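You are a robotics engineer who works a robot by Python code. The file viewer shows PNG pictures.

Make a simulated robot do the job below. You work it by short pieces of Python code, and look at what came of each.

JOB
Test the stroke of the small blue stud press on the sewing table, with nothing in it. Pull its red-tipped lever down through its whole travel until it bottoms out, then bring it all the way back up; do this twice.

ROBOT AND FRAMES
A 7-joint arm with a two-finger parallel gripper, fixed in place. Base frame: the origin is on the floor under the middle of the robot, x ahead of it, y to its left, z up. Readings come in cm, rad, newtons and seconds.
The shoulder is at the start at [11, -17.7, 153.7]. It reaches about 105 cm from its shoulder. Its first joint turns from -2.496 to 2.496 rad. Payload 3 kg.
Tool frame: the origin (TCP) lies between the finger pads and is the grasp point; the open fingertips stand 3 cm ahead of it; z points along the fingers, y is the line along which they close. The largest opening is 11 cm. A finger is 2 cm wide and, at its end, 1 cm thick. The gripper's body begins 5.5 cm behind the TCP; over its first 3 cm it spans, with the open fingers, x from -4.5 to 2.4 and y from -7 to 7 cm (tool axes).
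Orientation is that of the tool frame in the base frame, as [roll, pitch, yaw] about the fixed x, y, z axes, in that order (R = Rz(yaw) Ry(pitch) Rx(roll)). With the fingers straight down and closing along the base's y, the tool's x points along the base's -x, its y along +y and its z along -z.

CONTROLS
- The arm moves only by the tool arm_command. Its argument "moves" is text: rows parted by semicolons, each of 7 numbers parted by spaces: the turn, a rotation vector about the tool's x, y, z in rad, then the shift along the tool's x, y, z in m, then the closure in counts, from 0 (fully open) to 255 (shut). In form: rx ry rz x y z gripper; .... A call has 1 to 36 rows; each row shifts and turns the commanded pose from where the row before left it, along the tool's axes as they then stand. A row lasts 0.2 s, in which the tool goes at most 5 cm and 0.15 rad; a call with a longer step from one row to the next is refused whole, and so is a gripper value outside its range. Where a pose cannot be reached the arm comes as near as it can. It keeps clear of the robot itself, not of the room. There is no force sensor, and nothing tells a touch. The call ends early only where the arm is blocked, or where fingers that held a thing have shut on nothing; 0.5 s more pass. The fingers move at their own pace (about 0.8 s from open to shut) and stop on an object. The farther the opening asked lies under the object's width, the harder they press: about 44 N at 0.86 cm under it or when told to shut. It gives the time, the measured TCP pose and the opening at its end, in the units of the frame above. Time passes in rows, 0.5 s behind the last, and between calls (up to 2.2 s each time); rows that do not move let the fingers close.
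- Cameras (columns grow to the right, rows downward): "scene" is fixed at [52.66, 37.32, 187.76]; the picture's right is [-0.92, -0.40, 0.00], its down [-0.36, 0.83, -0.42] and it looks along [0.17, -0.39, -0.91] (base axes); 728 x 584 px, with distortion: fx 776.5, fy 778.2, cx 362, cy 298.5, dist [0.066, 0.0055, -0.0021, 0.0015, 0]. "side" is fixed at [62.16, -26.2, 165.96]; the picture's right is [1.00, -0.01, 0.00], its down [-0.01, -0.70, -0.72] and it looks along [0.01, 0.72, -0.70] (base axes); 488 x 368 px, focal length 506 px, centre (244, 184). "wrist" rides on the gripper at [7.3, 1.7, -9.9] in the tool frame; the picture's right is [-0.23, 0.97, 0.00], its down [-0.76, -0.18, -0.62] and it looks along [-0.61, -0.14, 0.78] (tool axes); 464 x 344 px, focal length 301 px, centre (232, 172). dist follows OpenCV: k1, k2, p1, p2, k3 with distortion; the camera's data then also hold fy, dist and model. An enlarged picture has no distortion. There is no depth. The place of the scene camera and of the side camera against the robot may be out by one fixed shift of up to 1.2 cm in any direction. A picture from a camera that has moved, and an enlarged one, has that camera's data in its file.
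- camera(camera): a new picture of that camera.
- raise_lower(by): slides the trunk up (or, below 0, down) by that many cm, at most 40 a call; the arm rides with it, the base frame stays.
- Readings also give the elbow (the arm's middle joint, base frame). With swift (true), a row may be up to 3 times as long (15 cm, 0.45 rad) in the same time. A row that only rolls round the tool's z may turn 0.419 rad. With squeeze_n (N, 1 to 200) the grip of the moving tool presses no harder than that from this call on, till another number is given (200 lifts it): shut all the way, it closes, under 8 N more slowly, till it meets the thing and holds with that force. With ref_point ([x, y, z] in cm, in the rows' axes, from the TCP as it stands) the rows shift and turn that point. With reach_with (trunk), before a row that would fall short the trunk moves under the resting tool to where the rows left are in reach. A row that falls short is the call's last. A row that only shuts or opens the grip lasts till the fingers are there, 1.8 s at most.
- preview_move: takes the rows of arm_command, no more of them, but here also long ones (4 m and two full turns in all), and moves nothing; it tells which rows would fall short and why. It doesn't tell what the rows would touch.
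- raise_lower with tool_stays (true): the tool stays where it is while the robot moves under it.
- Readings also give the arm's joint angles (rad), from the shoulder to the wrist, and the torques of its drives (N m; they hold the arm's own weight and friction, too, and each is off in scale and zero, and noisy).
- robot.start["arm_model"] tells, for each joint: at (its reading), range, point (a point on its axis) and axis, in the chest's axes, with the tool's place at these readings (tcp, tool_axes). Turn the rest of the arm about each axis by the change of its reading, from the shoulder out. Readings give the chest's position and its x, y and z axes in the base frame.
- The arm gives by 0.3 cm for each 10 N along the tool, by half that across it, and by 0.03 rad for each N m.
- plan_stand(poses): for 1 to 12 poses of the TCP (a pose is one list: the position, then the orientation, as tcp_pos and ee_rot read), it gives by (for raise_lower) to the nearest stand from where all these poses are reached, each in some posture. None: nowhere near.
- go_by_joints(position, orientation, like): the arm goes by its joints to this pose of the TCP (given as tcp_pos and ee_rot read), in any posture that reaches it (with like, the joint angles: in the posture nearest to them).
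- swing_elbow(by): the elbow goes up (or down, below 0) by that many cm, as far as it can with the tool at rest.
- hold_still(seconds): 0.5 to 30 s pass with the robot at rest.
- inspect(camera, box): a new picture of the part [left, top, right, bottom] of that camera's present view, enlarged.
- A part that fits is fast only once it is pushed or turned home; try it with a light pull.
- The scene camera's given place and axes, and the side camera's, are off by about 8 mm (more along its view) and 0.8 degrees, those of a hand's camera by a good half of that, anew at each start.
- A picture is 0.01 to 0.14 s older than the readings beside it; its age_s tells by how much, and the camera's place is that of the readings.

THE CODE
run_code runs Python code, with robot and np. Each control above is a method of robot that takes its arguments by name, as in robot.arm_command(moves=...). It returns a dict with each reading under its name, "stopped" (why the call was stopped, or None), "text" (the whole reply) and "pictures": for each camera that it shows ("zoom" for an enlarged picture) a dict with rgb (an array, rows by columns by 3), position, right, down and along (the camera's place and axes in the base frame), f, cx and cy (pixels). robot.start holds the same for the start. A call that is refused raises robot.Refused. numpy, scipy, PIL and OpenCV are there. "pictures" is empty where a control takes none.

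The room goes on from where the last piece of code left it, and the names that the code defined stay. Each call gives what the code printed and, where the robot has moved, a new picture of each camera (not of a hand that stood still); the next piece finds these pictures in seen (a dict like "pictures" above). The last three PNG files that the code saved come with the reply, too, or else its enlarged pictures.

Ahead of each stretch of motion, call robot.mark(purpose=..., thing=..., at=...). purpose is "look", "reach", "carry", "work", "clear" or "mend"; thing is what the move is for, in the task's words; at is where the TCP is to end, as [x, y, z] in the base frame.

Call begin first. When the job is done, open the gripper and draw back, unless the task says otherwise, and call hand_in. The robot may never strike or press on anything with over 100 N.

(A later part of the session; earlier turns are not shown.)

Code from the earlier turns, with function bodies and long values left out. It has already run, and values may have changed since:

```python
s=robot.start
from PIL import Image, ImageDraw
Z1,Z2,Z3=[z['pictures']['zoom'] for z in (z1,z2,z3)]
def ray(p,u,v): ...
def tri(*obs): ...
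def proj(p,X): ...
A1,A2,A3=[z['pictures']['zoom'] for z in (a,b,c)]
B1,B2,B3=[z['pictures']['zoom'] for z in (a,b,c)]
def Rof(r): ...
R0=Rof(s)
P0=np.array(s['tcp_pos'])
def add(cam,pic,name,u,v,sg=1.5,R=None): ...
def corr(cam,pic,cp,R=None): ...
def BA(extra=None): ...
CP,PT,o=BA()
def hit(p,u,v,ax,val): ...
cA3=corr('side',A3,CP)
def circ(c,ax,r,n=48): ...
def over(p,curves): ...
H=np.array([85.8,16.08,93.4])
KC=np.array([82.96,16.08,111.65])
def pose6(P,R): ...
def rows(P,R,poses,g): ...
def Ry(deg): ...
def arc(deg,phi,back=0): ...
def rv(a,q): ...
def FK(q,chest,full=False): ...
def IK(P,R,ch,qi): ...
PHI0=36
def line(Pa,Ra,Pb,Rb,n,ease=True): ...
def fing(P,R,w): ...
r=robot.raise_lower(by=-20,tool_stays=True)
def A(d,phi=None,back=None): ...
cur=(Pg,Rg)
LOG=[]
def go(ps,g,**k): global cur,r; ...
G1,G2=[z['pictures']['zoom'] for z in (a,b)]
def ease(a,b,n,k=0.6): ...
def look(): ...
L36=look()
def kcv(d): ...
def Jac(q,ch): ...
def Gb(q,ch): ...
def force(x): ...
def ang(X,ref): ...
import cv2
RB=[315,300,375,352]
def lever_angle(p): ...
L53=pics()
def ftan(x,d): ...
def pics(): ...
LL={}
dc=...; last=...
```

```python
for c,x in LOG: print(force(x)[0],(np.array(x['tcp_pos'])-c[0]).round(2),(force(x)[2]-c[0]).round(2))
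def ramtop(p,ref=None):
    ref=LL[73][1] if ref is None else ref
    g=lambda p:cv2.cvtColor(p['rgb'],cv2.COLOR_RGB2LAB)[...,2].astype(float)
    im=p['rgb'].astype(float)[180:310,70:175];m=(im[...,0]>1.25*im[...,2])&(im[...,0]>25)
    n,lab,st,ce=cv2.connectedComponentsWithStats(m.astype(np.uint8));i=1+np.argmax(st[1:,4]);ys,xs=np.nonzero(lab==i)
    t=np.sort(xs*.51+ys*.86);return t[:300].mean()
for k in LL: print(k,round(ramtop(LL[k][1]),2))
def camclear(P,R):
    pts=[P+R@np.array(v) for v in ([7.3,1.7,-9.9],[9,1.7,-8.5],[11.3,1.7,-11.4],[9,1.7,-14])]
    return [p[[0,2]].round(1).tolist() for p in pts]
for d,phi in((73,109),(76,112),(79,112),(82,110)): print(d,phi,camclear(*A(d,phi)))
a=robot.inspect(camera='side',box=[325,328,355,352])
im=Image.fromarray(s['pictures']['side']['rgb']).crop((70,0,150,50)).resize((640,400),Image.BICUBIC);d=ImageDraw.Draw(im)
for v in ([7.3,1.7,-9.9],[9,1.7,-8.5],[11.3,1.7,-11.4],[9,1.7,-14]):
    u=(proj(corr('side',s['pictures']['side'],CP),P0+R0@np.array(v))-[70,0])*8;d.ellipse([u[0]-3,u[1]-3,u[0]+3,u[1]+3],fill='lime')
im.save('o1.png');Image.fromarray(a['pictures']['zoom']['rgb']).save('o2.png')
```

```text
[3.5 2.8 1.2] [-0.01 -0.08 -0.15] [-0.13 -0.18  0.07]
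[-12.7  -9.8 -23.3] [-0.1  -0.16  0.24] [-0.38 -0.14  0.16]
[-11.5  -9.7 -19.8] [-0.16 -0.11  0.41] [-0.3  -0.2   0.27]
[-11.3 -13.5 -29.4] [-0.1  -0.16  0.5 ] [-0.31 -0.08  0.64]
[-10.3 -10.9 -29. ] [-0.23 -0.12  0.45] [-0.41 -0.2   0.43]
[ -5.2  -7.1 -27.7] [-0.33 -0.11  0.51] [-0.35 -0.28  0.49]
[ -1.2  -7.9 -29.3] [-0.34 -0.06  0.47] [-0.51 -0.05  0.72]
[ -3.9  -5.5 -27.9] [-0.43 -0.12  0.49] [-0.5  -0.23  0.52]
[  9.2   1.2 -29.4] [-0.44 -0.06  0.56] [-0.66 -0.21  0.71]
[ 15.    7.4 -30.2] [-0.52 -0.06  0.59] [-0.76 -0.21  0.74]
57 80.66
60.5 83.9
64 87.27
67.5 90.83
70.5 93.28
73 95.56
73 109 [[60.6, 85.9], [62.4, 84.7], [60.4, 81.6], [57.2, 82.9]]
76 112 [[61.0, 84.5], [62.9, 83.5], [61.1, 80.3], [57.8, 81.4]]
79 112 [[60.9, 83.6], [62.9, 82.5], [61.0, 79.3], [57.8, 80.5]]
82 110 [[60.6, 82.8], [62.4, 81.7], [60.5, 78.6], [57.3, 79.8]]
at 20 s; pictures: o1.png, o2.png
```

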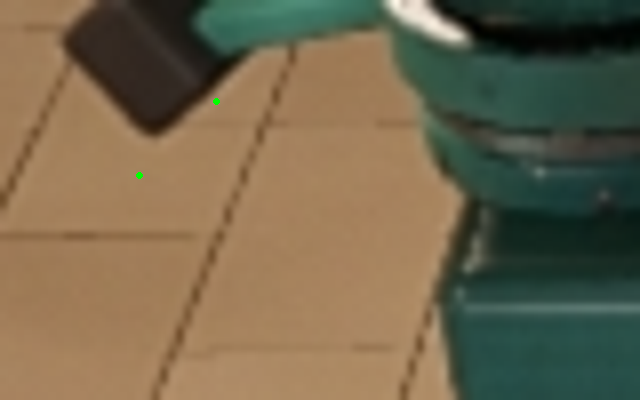

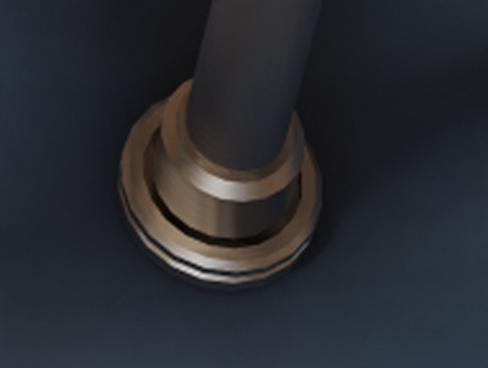

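```python
def B(d):
    p,R=A(d,min(PHI0+d,111));a=np.radians(d+8.85)
    return p+np.interp(d,[50,75],[0,0.25])*np.array([-np.sin(a),0,np.cos(a)]),R
robot.mark(purpose='work',thing='red-tipped lever of the stud press',at=[float(x) for x in B(76)[0]])
lastr=ramtop(LL[73][1])
for nd in (75.7,78.2):
    go(line(*cur,*B(nd),2,False),255);step=nd-dc;dc=nd
    LL[nd]=pics();q,la=lever_angle(LL[nd][1]);f=ftan(r,la);rt=ramtop(LL[nd][1]);print('>>>',nd,q,la,f,rt,force(r))
    if rt-lastr<0.6*step or f>42 or r['stopped']: break
    lastr=rt
```

```text
clock: 21.0
tcp_pos: [66.84, 15.98, 95.68]
ee_rot: [0.012, 1.193, 0.007]
grip_width: 3.18
joint angles: [-1.351, 0.103, 0.353, 0.279, -1.353, -0.375, 1.826]
joint torques: [0.39, -9.61, -7.74, -12.5, 2.68, 3.13, 0.1]
elbow: [32.26, -1.26, 86.77]
joints allow a turn about the tool's z of: [1.222, -5.061]
trunk travel left (down, up): [-64.3, 24.7]
chest position: [-0.03, -0.05, 124.99]
chest axes: [[1.0, 0.0001, 0.0003], [-0.0001, 1.0, 0.0006], [-0.0003, -0.0006, 1.0]]
cmd [67.19 16.11 95.14] err [-0.35 -0.13  0.54] rot [ 0.0044 -0.0113 -0.0042] stopped None
>>> 75.7 0.8182097029804202 73.10000000000007 29.645406608999572 98.22966666666667 (array([ -1.7,  -1.3, -29.7]), array([ 0.3, -4.6, -0.9, -6.5, -2.9,  1.7,  0.1]), array([66.69, 15.97, 95.93]))
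clock: 21.6
tcp_pos: [66.94, 16.1, 95.22]
ee_rot: [0.012, 1.185, 0.009]
grip_width: 3.18
joint angles: [-1.365, 0.105, 0.351, 0.267, -1.377, -0.375, 1.866]
joint torques: [0.93, -13.76, -11.0, -16.73, 3.83, 5.02, 0.1]
elbow: [32.19, -0.88, 86.5]
joints allow a turn about the tool's z of: [1.047, -5.061]
trunk travel left (down, up): [-64.3, 24.7]
chest position: [0.06, -0.08, 125.04]
chest axes: [[1.0, 0.0, 0.0008], [0.0, 1.0, 0.0007], [-0.0008, -0.0007, 1.0]]
cmd [67.13 16.11 94.32] err [-0.19 -0.01  0.9 ] rot [ 0.0045 -0.0193 -0.0022] stopped None
>>> 78.2 0.8301144492131617 73.10000000000007 36.75337208613264 98.7248 (array([  3.4,   1.5, -37.6]), array([ 0.6, -6.3, -0.8, -8. , -3.7,  2.1,  0.1]), array([66.84, 16.03, 95.1 ]))
at 22 s; pictures: scene, wrist, side, 121_zoom.png, 122_zoom.png, 123_zoom.png
```

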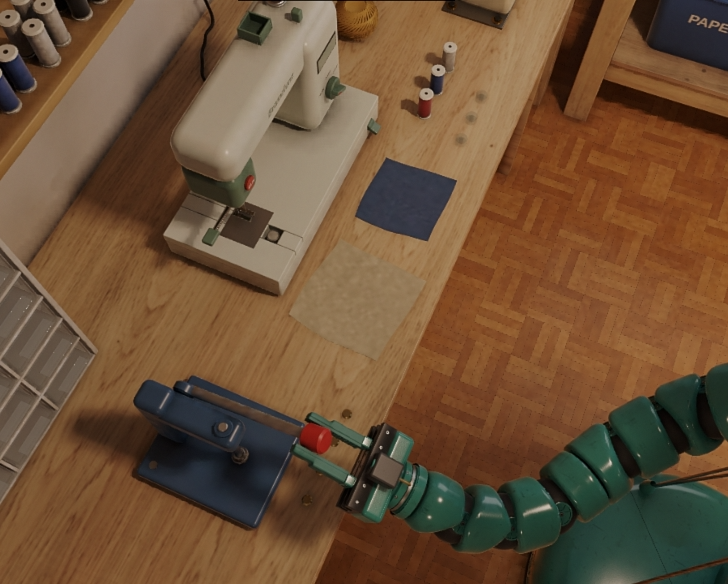

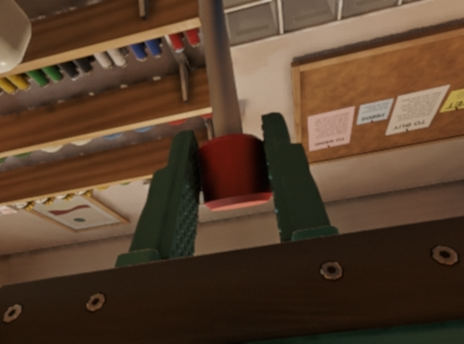

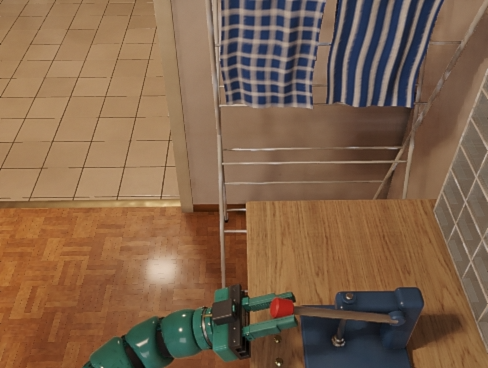

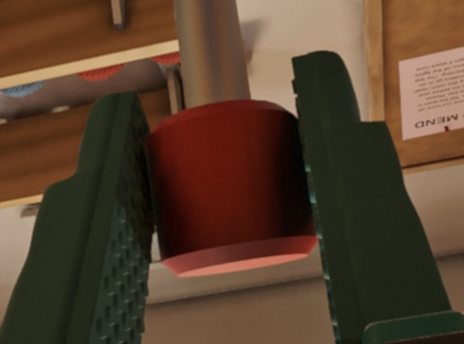

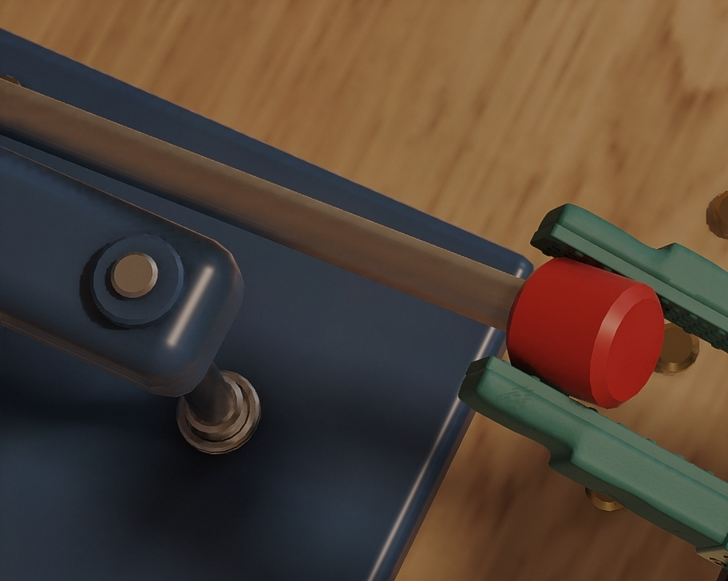

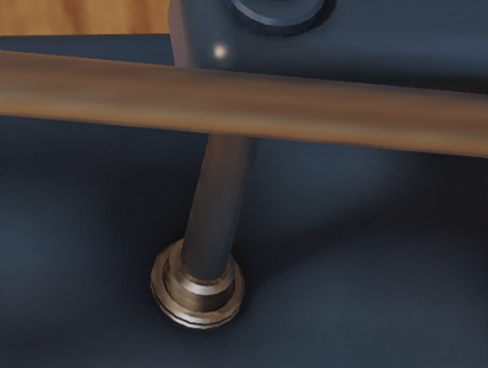

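```python
a=robot.inspect(camera='side',box=[325,328,355,352]);Dz=a['pictures']['zoom']
b=robot.inspect(camera='scene',box=[222,440,258,470]);Sz=b['pictures']['zoom']
def rodedge(p):
    im=p['rgb'].astype(float)[50:200,20:120];m=(im[...,0]-im[...,2]>6)
    return np.mean([np.nonzero(m[:,i])[0].max() for i in range(100)])+50
for k in (67.5,70.5,73,75.7,78.2): print(k,rodedge(LL[k][2]))
c2=corr('side',LL[78.2][2],CP);print('ring',hit(c2,203,293,1,18.97-.85))
# knob in tool frame from the wrist silhouette
def knob_tool(p):
    im=p['rgb'].astype(float);m=((im[...,0]>1.9*im[...,1])&(im[...,0]>14)&(im[...,0]>2.0*im[...,2])&(im[...,1]<1.7*im[...,2]+6)).astype(np.uint8)
    m=cv2.morphologyEx(m,cv2.MORPH_OPEN,np.ones((5,5)));n,lab,st,ce=cv2.connectedComponentsWithStats(m);i=1+np.argmax(st[1:,4]);ys,xs=np.nonzero(lab==i)
    return st[i,:4],ce[i].round(1)
print(knob_tool(G1));print(knob_tool(L36[0]))
for k in LL: print(k,knob_tool(LL[k][0]))
Image.fromarray(np.hstack([G1['rgb'],LL[75.7][0]['rgb'],LL[78.2][0]['rgb']])).save('o1.png')
Image.fromarray(np.hstack([Dz['rgb'],cv2.resize(Sz['rgb'],(461,368))])).save('o2.png')
c=robot.inspect(camera='side',box=[235,275,325,345]);Image.fromarray(c['pictures']['zoom']['rgb']).save('o3.png')
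```

```text
67.5 76.46000000000001
70.5 89.82
73 104.57
75.7 118.24
78.2 120.05
ring [78.39457631 18.12       82.24503833]
(array([134,  76, 176, 182], dtype=int32), array([219.2, 163.4]))
(array([132,  70, 181, 192], dtype=int32), array([219.3, 164.9]))
57 (array([133,  74, 180, 188], dtype=int32), array([219.7, 165.4]))
60.5 (array([133,  75, 180, 188], dtype=int32), array([219.4, 168.8]))
64 (array([134,  77, 179, 186], dtype=int32), array([220.5, 167.1]))
67.5 (array([134,  78, 179, 182], dtype=int32), array([219.9, 167.1]))
70.5 (array([133,  79, 181, 181], dtype=int32), array([219.3, 165.5]))
73 (array([134,  81, 180, 181], dtype=int32), array([218.4, 167.2]))
75.7 (array([134,  81, 180, 181], dtype=int32), array([220., 168.]))
78.2 (array([146,  99, 171, 174], dtype=int32), array([224.9, 184.6]))
at 22 s; pictures: o1.png, o2.png, o3.png
```

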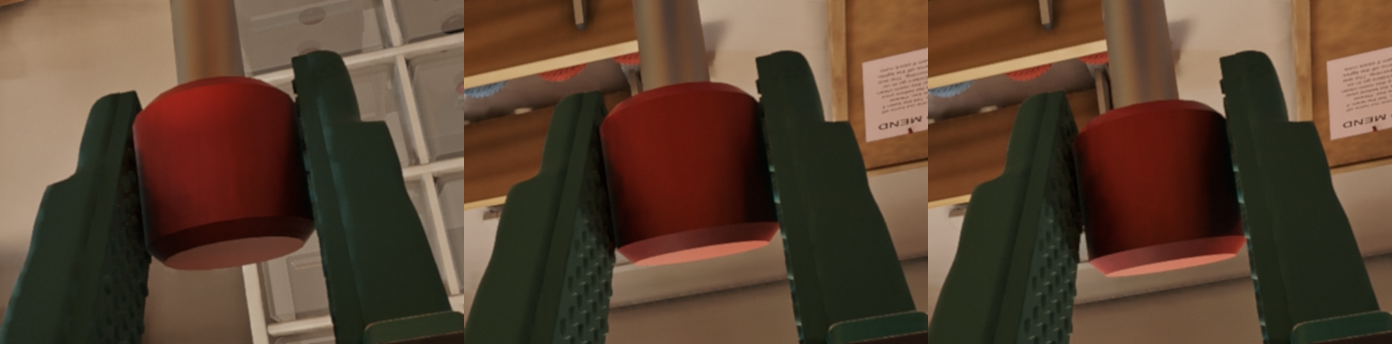

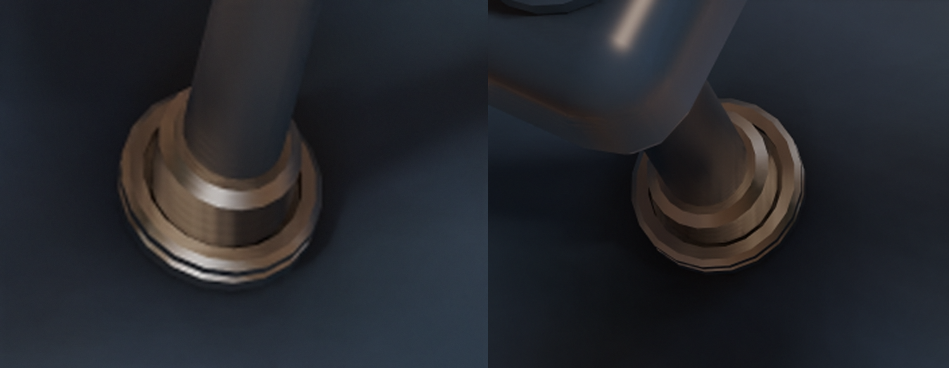

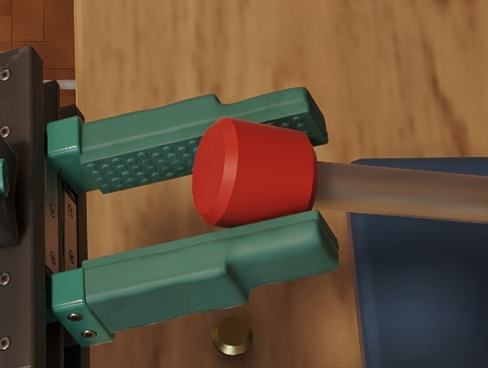

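```python
ps=[B(d) for d in ease(78.2,-1.0,20,0.75)]
pv=robot.preview_move(moves=rows(*cur,ps,255));print(pv['text'])
def toppics():
    a=robot.inspect(camera='wrist',box=[150,90,320,240]);b=robot.inspect(camera='side',box=[290,220,450,368]);c=robot.inspect(camera='side',box=[270,270,390,368]);d=robot.inspect(camera='side',box=[355,285,435,350])
    o=[z['pictures']['zoom'] for z in (a,b,c,d)]
    Image.fromarray(np.vstack([np.hstack([Z2['rgb'],B2['rgb'],A3['rgb']]),np.hstack([o[1]['rgb'],o[2]['rgb'],o[3]['rgb']])])).save('o1.png');Image.fromarray(o[0]['rgb']).save('o2.png')
    return o
def rodx(p):
    im=p['rgb'].astype(float)[40:70,180:330];m=(im[...,0]-im[...,2]>3)
    return np.nonzero(m)[1].mean()+180
if 'would fall short' not in pv['text']:
    robot.mark(purpose='work',thing='red-tipped lever of the stud press',at=[float(x) for x in ps[-1][0]])
    go(ps,255,squeeze_n=40);dc=-1.0
    print(force(r),ftan(r,0));T1=toppics();print(rodx(A3),rodx(T1[3]),knob_tool(T1[0]))
    print([proj(cA3,H+Ry(d)@(KC-H)*6.5/18.47) for d in (0,1)])
```

```text
every row is in reach
clock: 25.9
tcp_pos: [82.37, 16.02, 111.86]
ee_rot: [3.141, 0.606, 3.139]
grip_width: 3.19
joint angles: [-0.855, 0.578, 0.208, 0.075, -0.309, -0.485, 0.377]
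joint torques: [6.9, 34.25, -0.25, 12.64, -1.29, 17.88, 0.0]
elbow: [49.33, 8.39, 125.78]
joints allow a turn about the tool's z of: [2.618, -3.665]
trunk travel left (down, up): [-64.3, 24.7]
chest position: [-0.22, -0.2, 125.09]
chest axes: [[1.0, 0.0003, 0.0015], [-0.0003, 1.0, 0.0009], [-0.0015, -0.0009, 1.0]]
cmd [ 83.45  16.11 112.12] err [-1.08 -0.09 -0.26] rot [ 0.0005  0.0049 -0.0023] stopped None
(array([81.8, 25.8,  3.5]), array([-2.2,  6.9,  0.1, -2.2, -0.8,  0.7,  0. ]), array([ 82.29,  15.71, 111.98])) -81.36459868199384
264.5547987616099 264.27278250303766 (array([149,  97, 165, 183], dtype=int32), array([225., 185.]))
[array([262.61125387,  59.79009023]), array([258.29307676,  60.22688797])]
at 26 s; pictures: scene, wrist, side, o1.png, o2.png
```

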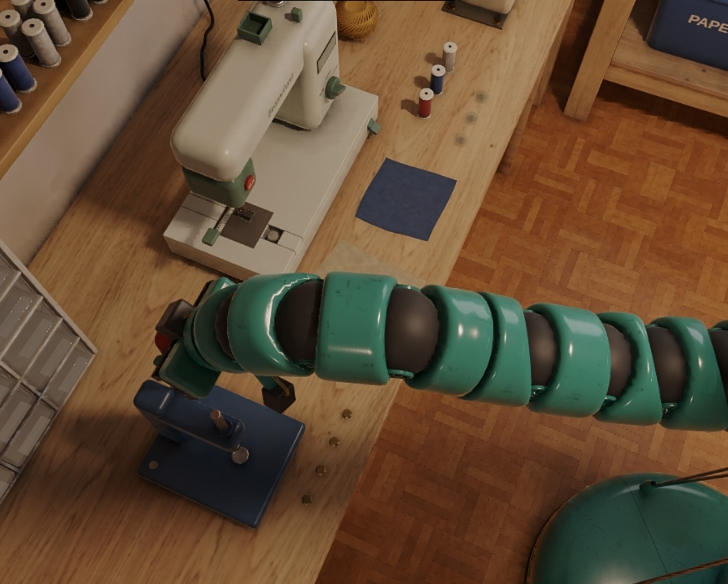

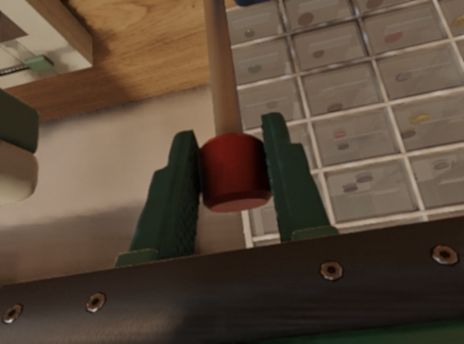

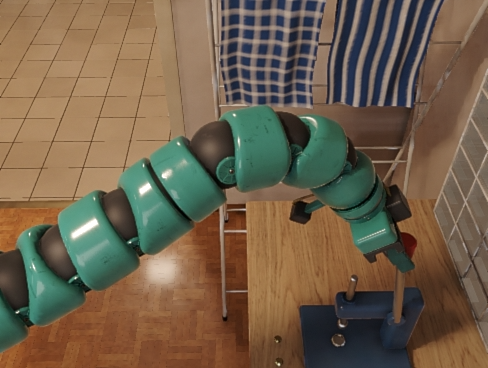

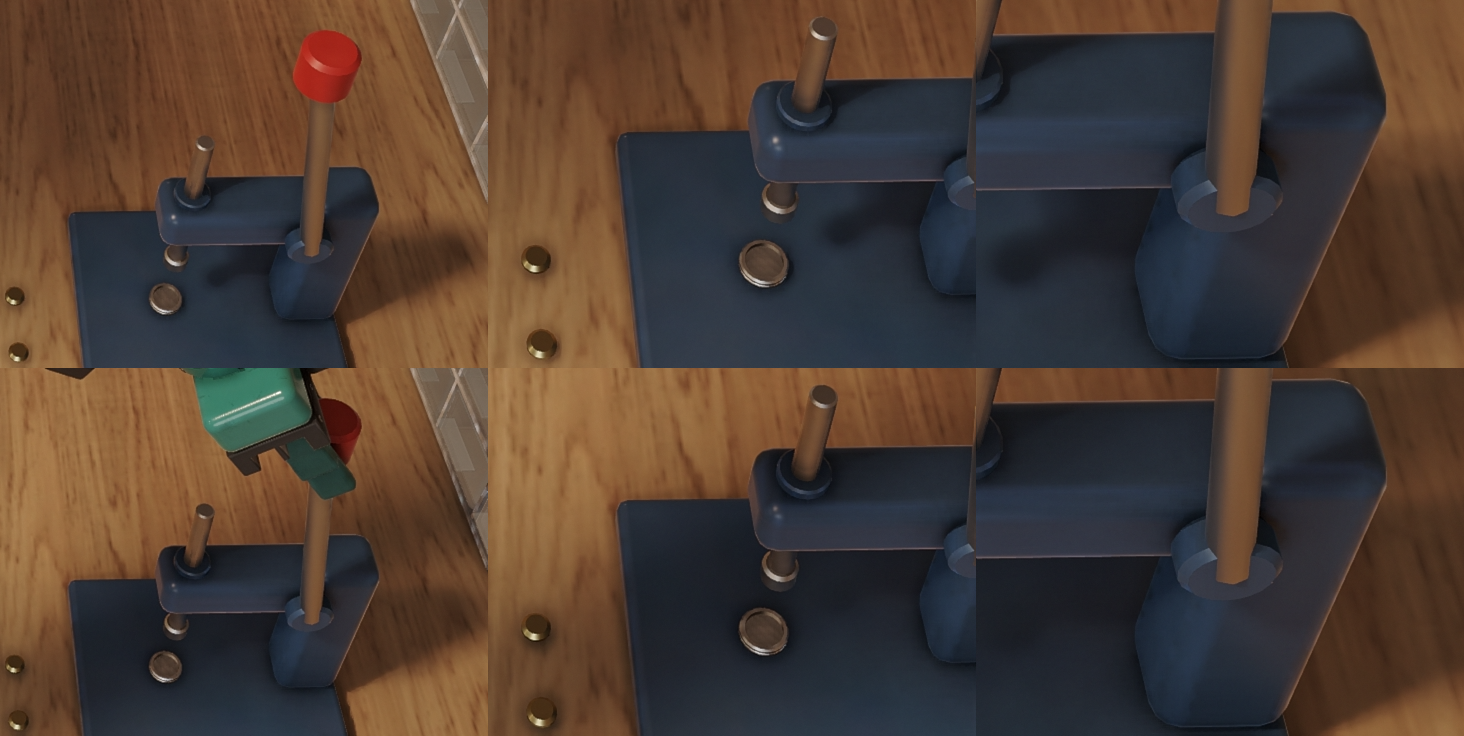

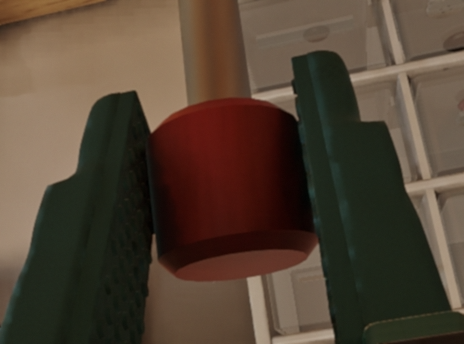

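```python
ps=[B(d) for d in ease(-1.0,78.2,20,0.8)]
pv=robot.preview_move(moves=rows(*cur,ps,255));print(pv['text'])
if 'would fall short' not in pv['text']:
    robot.mark(purpose='work',thing='red-tipped lever of the stud press',at=[float(x) for x in ps[-1][0]])
    go(ps,255);dc=78.2
    M2=pics();print(force(r),ftan(r,73),rodedge(M2[2]),ramtop(M2[1]),knob_tool(M2[0]))
```

```text
every row is in reach
clock: 30.2
tcp_pos: [66.76, 15.92, 94.92]
ee_rot: [0.008, 1.18, 0.005]
grip_width: 3.12
joint angles: [-1.37, 0.105, 0.351, 0.262, -1.391, -0.377, 1.885]
joint torques: [1.87, -10.54, -8.84, -14.42, 3.7, 5.55, 0.11]
elbow: [32.05, -1.09, 86.69]
joints allow a turn about the tool's z of: [1.047, -5.061]
trunk travel left (down, up): [-64.3, 24.7]
chest position: [-0.2, -0.04, 125.13]
chest axes: [[1.0, 0.0, 0.0009], [0.0, 1.0, 0.0007], [-0.0009, -0.0007, 1.0]]
cmd [67.13 16.11 94.32] err [-0.37 -0.19  0.6 ] rot [ 0.003  -0.0243 -0.0024] stopped None
(array([ 11. ,   5.2, -33.4]), array([ 1.1, -6.2, -1.1, -6.7, -3.3,  1.9,  0.1]), array([66.6 , 15.86, 94.92])) 31.503254224538825 119.3 98.47973333333333 (array([150, 103, 167, 171], dtype=int32), array([226.1, 187.9]))
at 30 s; pictures: scene, wrist, side, 137_zoom.png, 138_zoom.png, 139_zoom.png
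```

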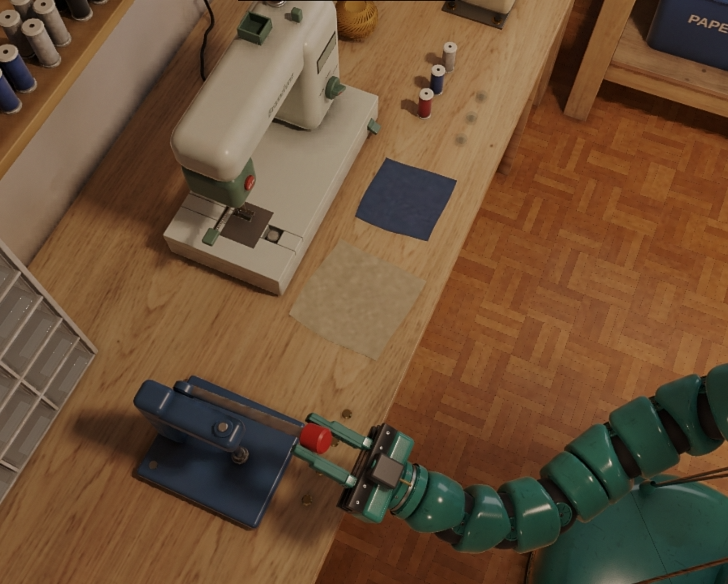

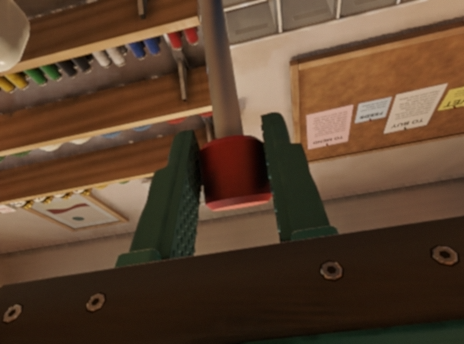

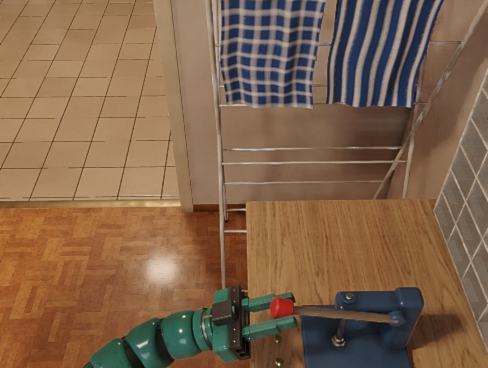

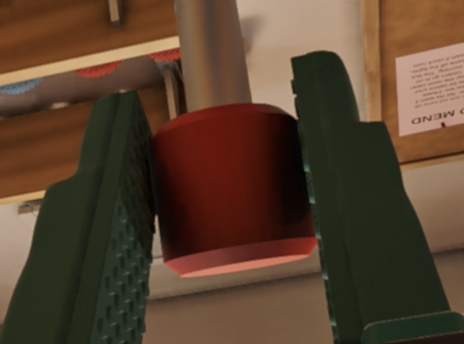

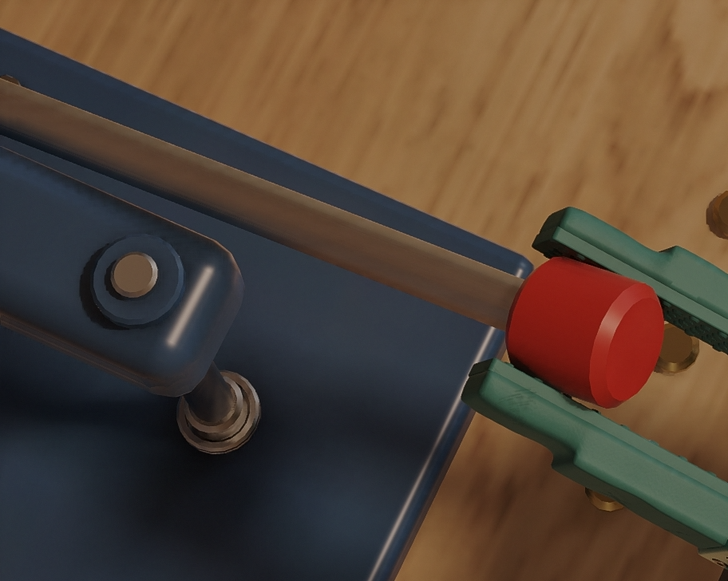

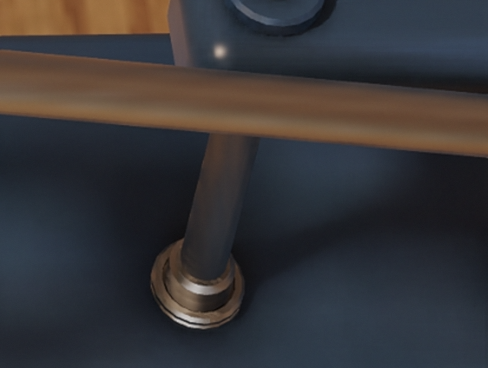

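```python
robot.mark(purpose='work',thing='red-tipped lever of the stud press',at=[float(x) for x in B(79.1)[0]])
go([B(79.1)],255);dc=79.1
M3=pics();print(force(r),ftan(r,73),rodedge(M3[2]),ramtop(M3[1]),knob_tool(M3[0]))
```

```text
clock: 30.8
tcp_pos: [66.76, 15.92, 94.89]
ee_rot: [0.01, 1.18, 0.007]
grip_width: 3.12
joint angles: [-1.37, 0.105, 0.351, 0.262, -1.393, -0.375, 1.887]
joint torques: [1.15, -19.54, -15.05, -19.57, 5.24, 7.03, 0.05]
elbow: [31.83, -1.07, 86.51]
joints allow a turn about the tool's z of: [1.047, -5.76]
trunk travel left (down, up): [-64.3, 24.7]
chest position: [-0.25, -0.07, 125.14]
chest axes: [[1.0, 0.0, 0.0012], [0.0, 1.0, 0.0009], [-0.0012, -0.0009, 1.0]]
cmd [67.12 16.11 94.03] err [-0.36 -0.19  0.86] rot [ 0.0038 -0.0243 -0.0023] stopped None
(array([  6.5,   4.5, -46.3]), array([ 1.4, -9.2, -0.9, -8.4, -4.1,  2.4,  0. ]), array([66.53, 15.99, 94.92])) 44.91091148411995 120.07 98.68046666666666 (array([150, 103, 167, 171], dtype=int32), array([226. , 187.7]))
at 31 s; pictures: scene, wrist, side, 142_zoom.png, 143_zoom.png, 144_zoom.png
```

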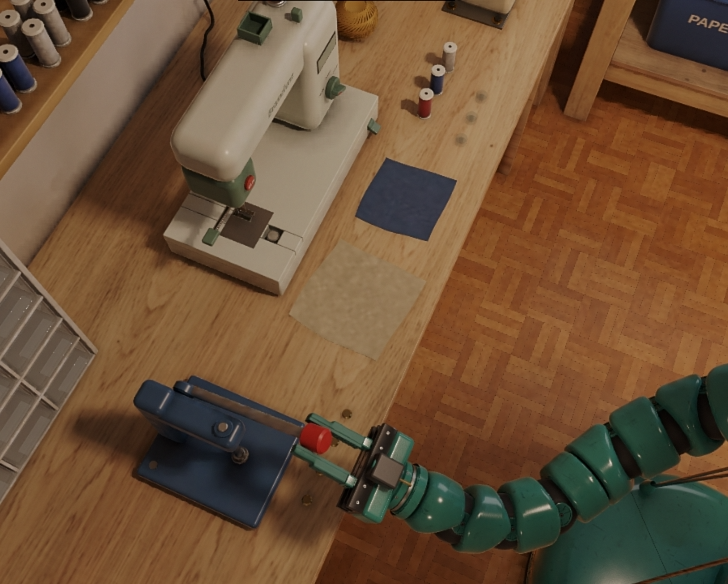

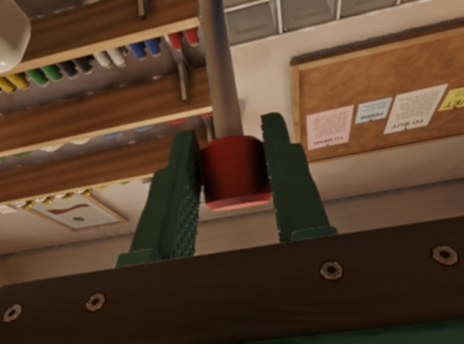

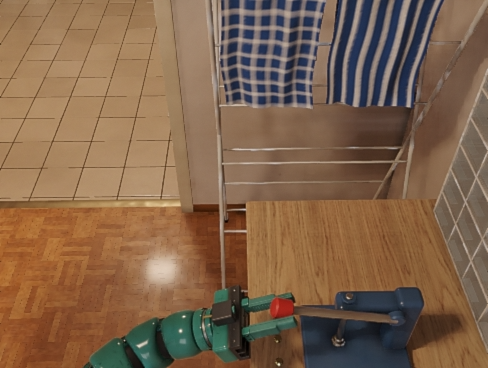

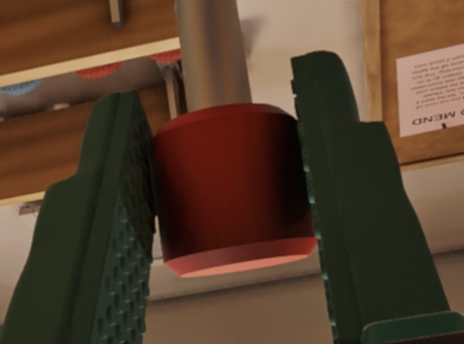

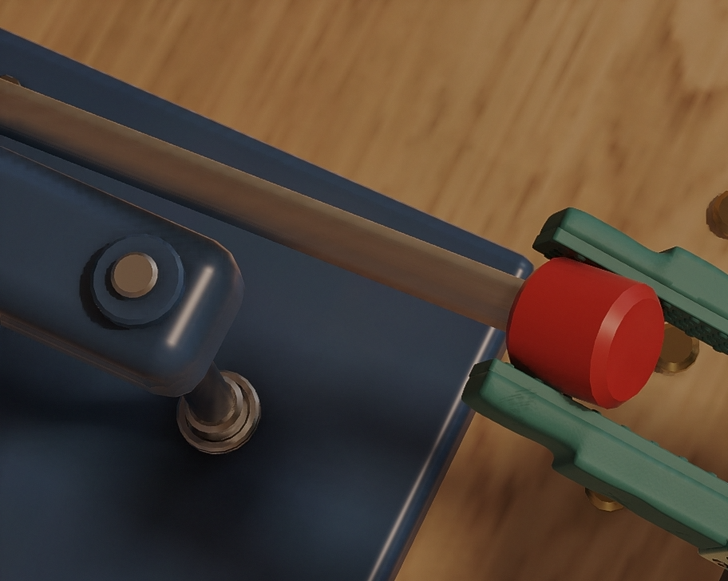

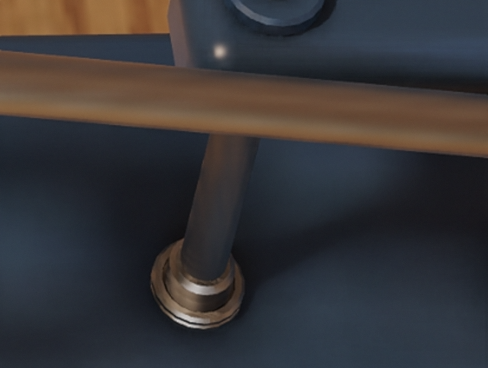

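```python
ps=[B(d) for d in ease(79.1,1.3,20,0.8)]
pv=robot.preview_move(moves=rows(*cur,ps,255));print(pv['text'])
if 'would fall short' not in pv['text']:
    robot.mark(purpose='work',thing='red-tipped lever of the stud press',at=[float(x) for x in ps[-1][0]])
    go(ps,255);dc=1.3
    print(force(r),ftan(r,0));T2=toppics();print(rodx(A3),rodx(T2[3]),knob_tool(T2[0]))
```

```text
every row is in reach
clock: 35.1
tcp_pos: [82.02, 15.86, 111.88]
ee_rot: [-3.141, 0.648, 3.136]
grip_width: 3.14
joint angles: [-0.878, 0.538, 0.22, 0.133, -0.276, -0.513, 0.36]
joint torques: [4.92, 15.06, 3.47, 7.44, -1.2, 7.28, 0.03]
elbow: [48.73, 8.37, 122.79]
joints allow a turn about the tool's z of: [2.618, -3.665]
trunk travel left (down, up): [-64.3, 24.7]
chest position: [-0.19, -0.01, 125.14]
chest axes: [[1.0, 0.0001, 0.0005], [-0.0001, 1.0, 0.0004], [-0.0005, -0.0004, 1.0]]
cmd [ 82.7   16.11 112.  ] err [-0.68 -0.25 -0.12] rot [-0.0005  0.003  -0.006 ] stopped None
(array([36.5,  8.2, -0.7]), array([-1.6, -5.4,  1.3,  0.6, -0.3,  0.2,  0. ]), array([ 81.77,  16.01, 112.08])) -35.95775552548423
264.5547987616099 264.28920073215374 (array([153, 101, 162, 176], dtype=int32), array([228.6, 185.6]))
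at 35 s; pictures: scene, wrist, side, o1.png, o2.png
```

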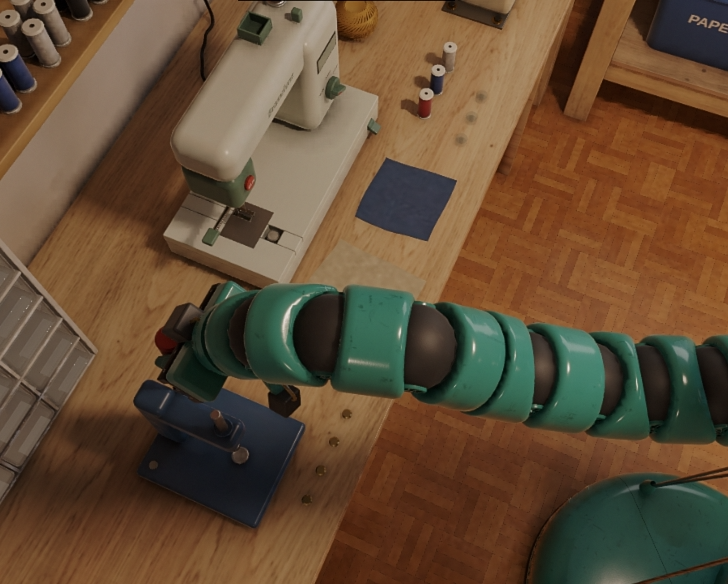

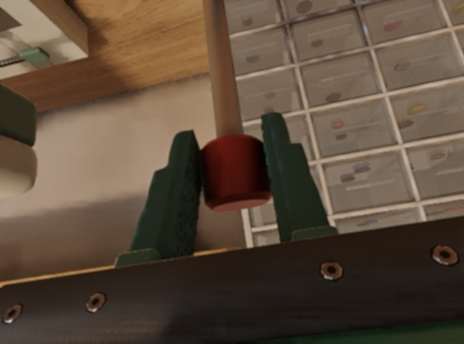

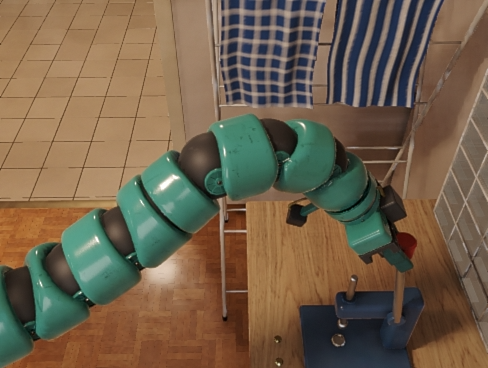

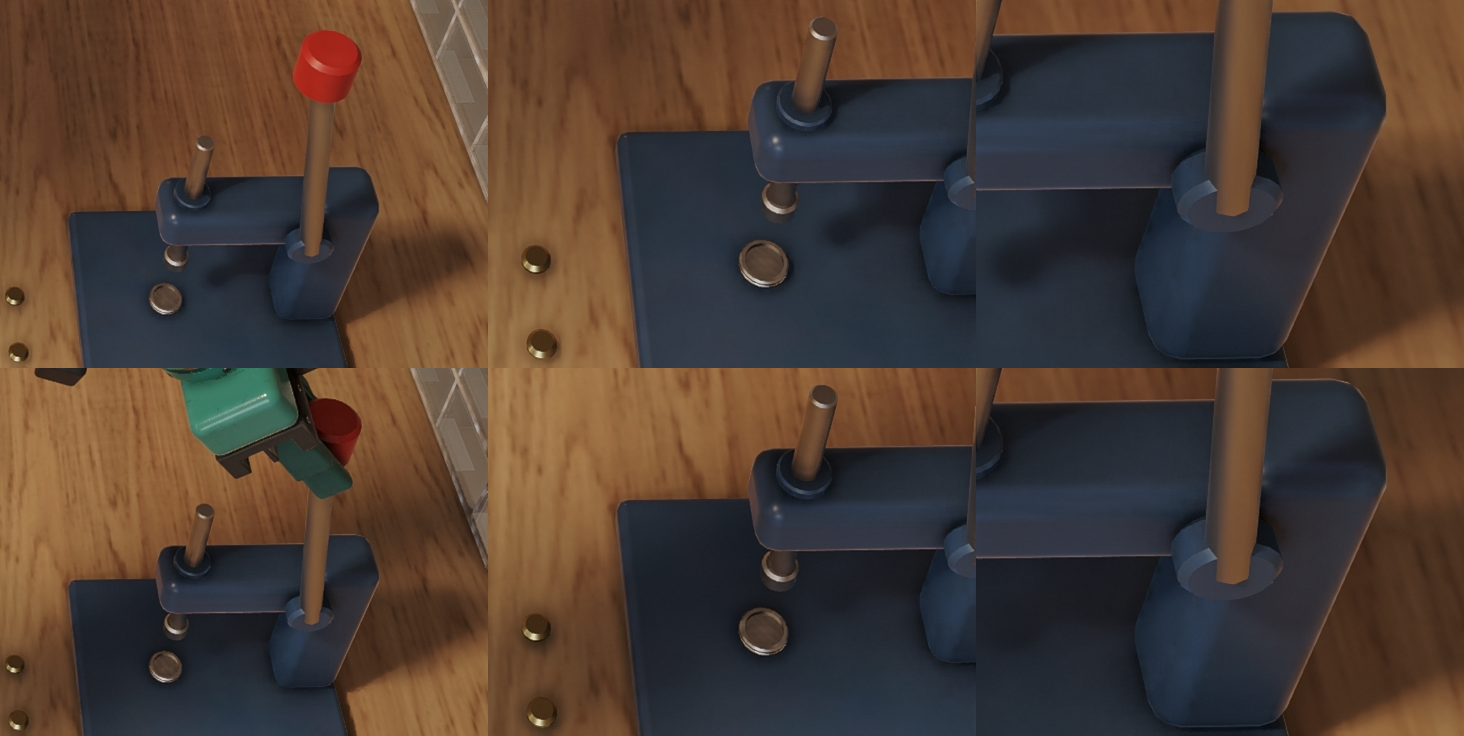

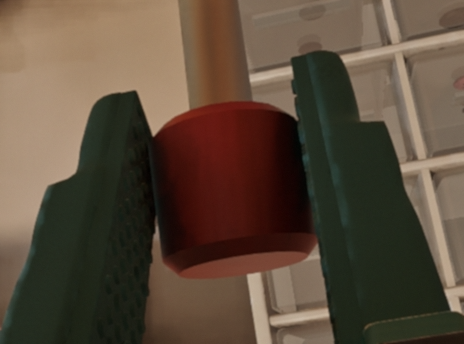

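```python
Pe=np.array([70,16.1,122.]);ps=[cur]+line(*cur,Pe,cur[1],7);g=[130]+[0]*7
pv=robot.preview_move(moves=rows(*cur,ps,g));print(pv['text'])
if 'would fall short' not in pv['text']:
    robot.mark(purpose='clear',thing='red-tipped lever of the stud press',at=[float(x) for x in Pe])
    go(ps,g)
    T3=toppics();print(rodx(A3),rodx(T3[3]))
```

```text
every row is in reach
clock: 37.7
tcp_pos: [69.96, 16.03, 121.99]
ee_rot: [3.14, 0.647, 3.141]
grip_width: 10.97
joint angles: [-1.484, 0.565, 0.534, 0.209, -0.349, -0.609, 0.183]
joint torques: [1.24, 10.23, -3.06, 3.81, -0.33, 0.03, 0.06]
elbow: [38.33, 11.91, 128.22]
joints allow a turn about the tool's z of: [2.793, -3.142]
trunk travel left (down, up): [-64.3, 24.7]
chest position: [0.27, -0.07, 125.53]
chest axes: [[1.0, 0.0001, -0.0018], [-0.0001, 1.0, -0.0001], [0.0018, 0.0001, 1.0]]
cmd [ 70.   16.1 122. ] err [-0.04 -0.07 -0.01] rot [0.0013 0.004  0.0004] stopped None
264.5547987616099 264.98613736609957
at 38 s; pictures: scene, wrist, side, o1.png, o2.png
```

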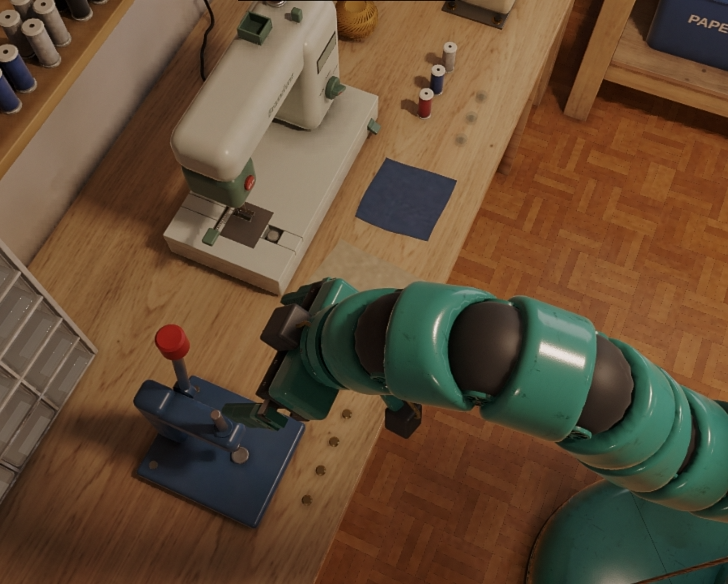

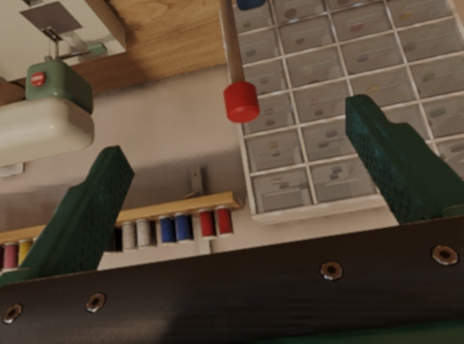

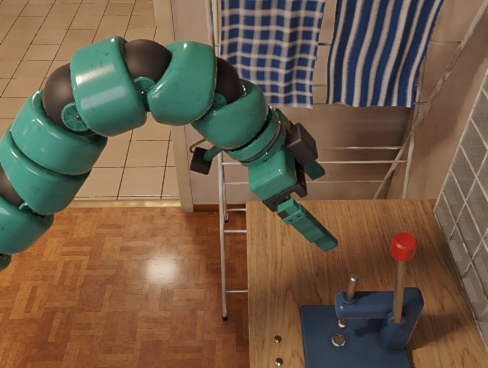

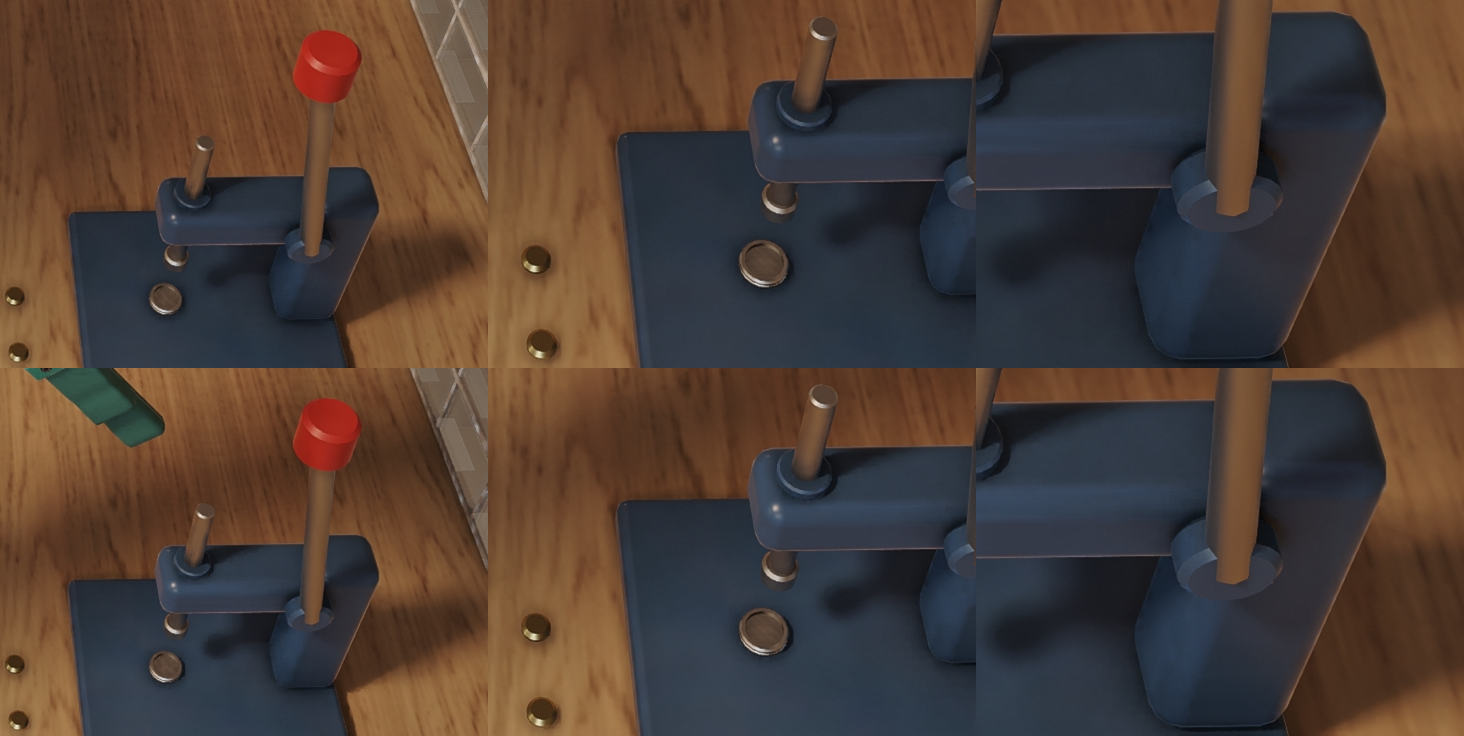

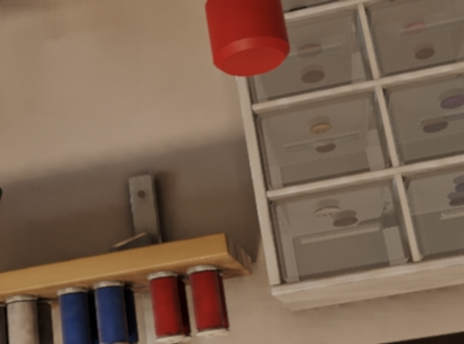

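Request:
hand_in()

```text
Handed in.
```

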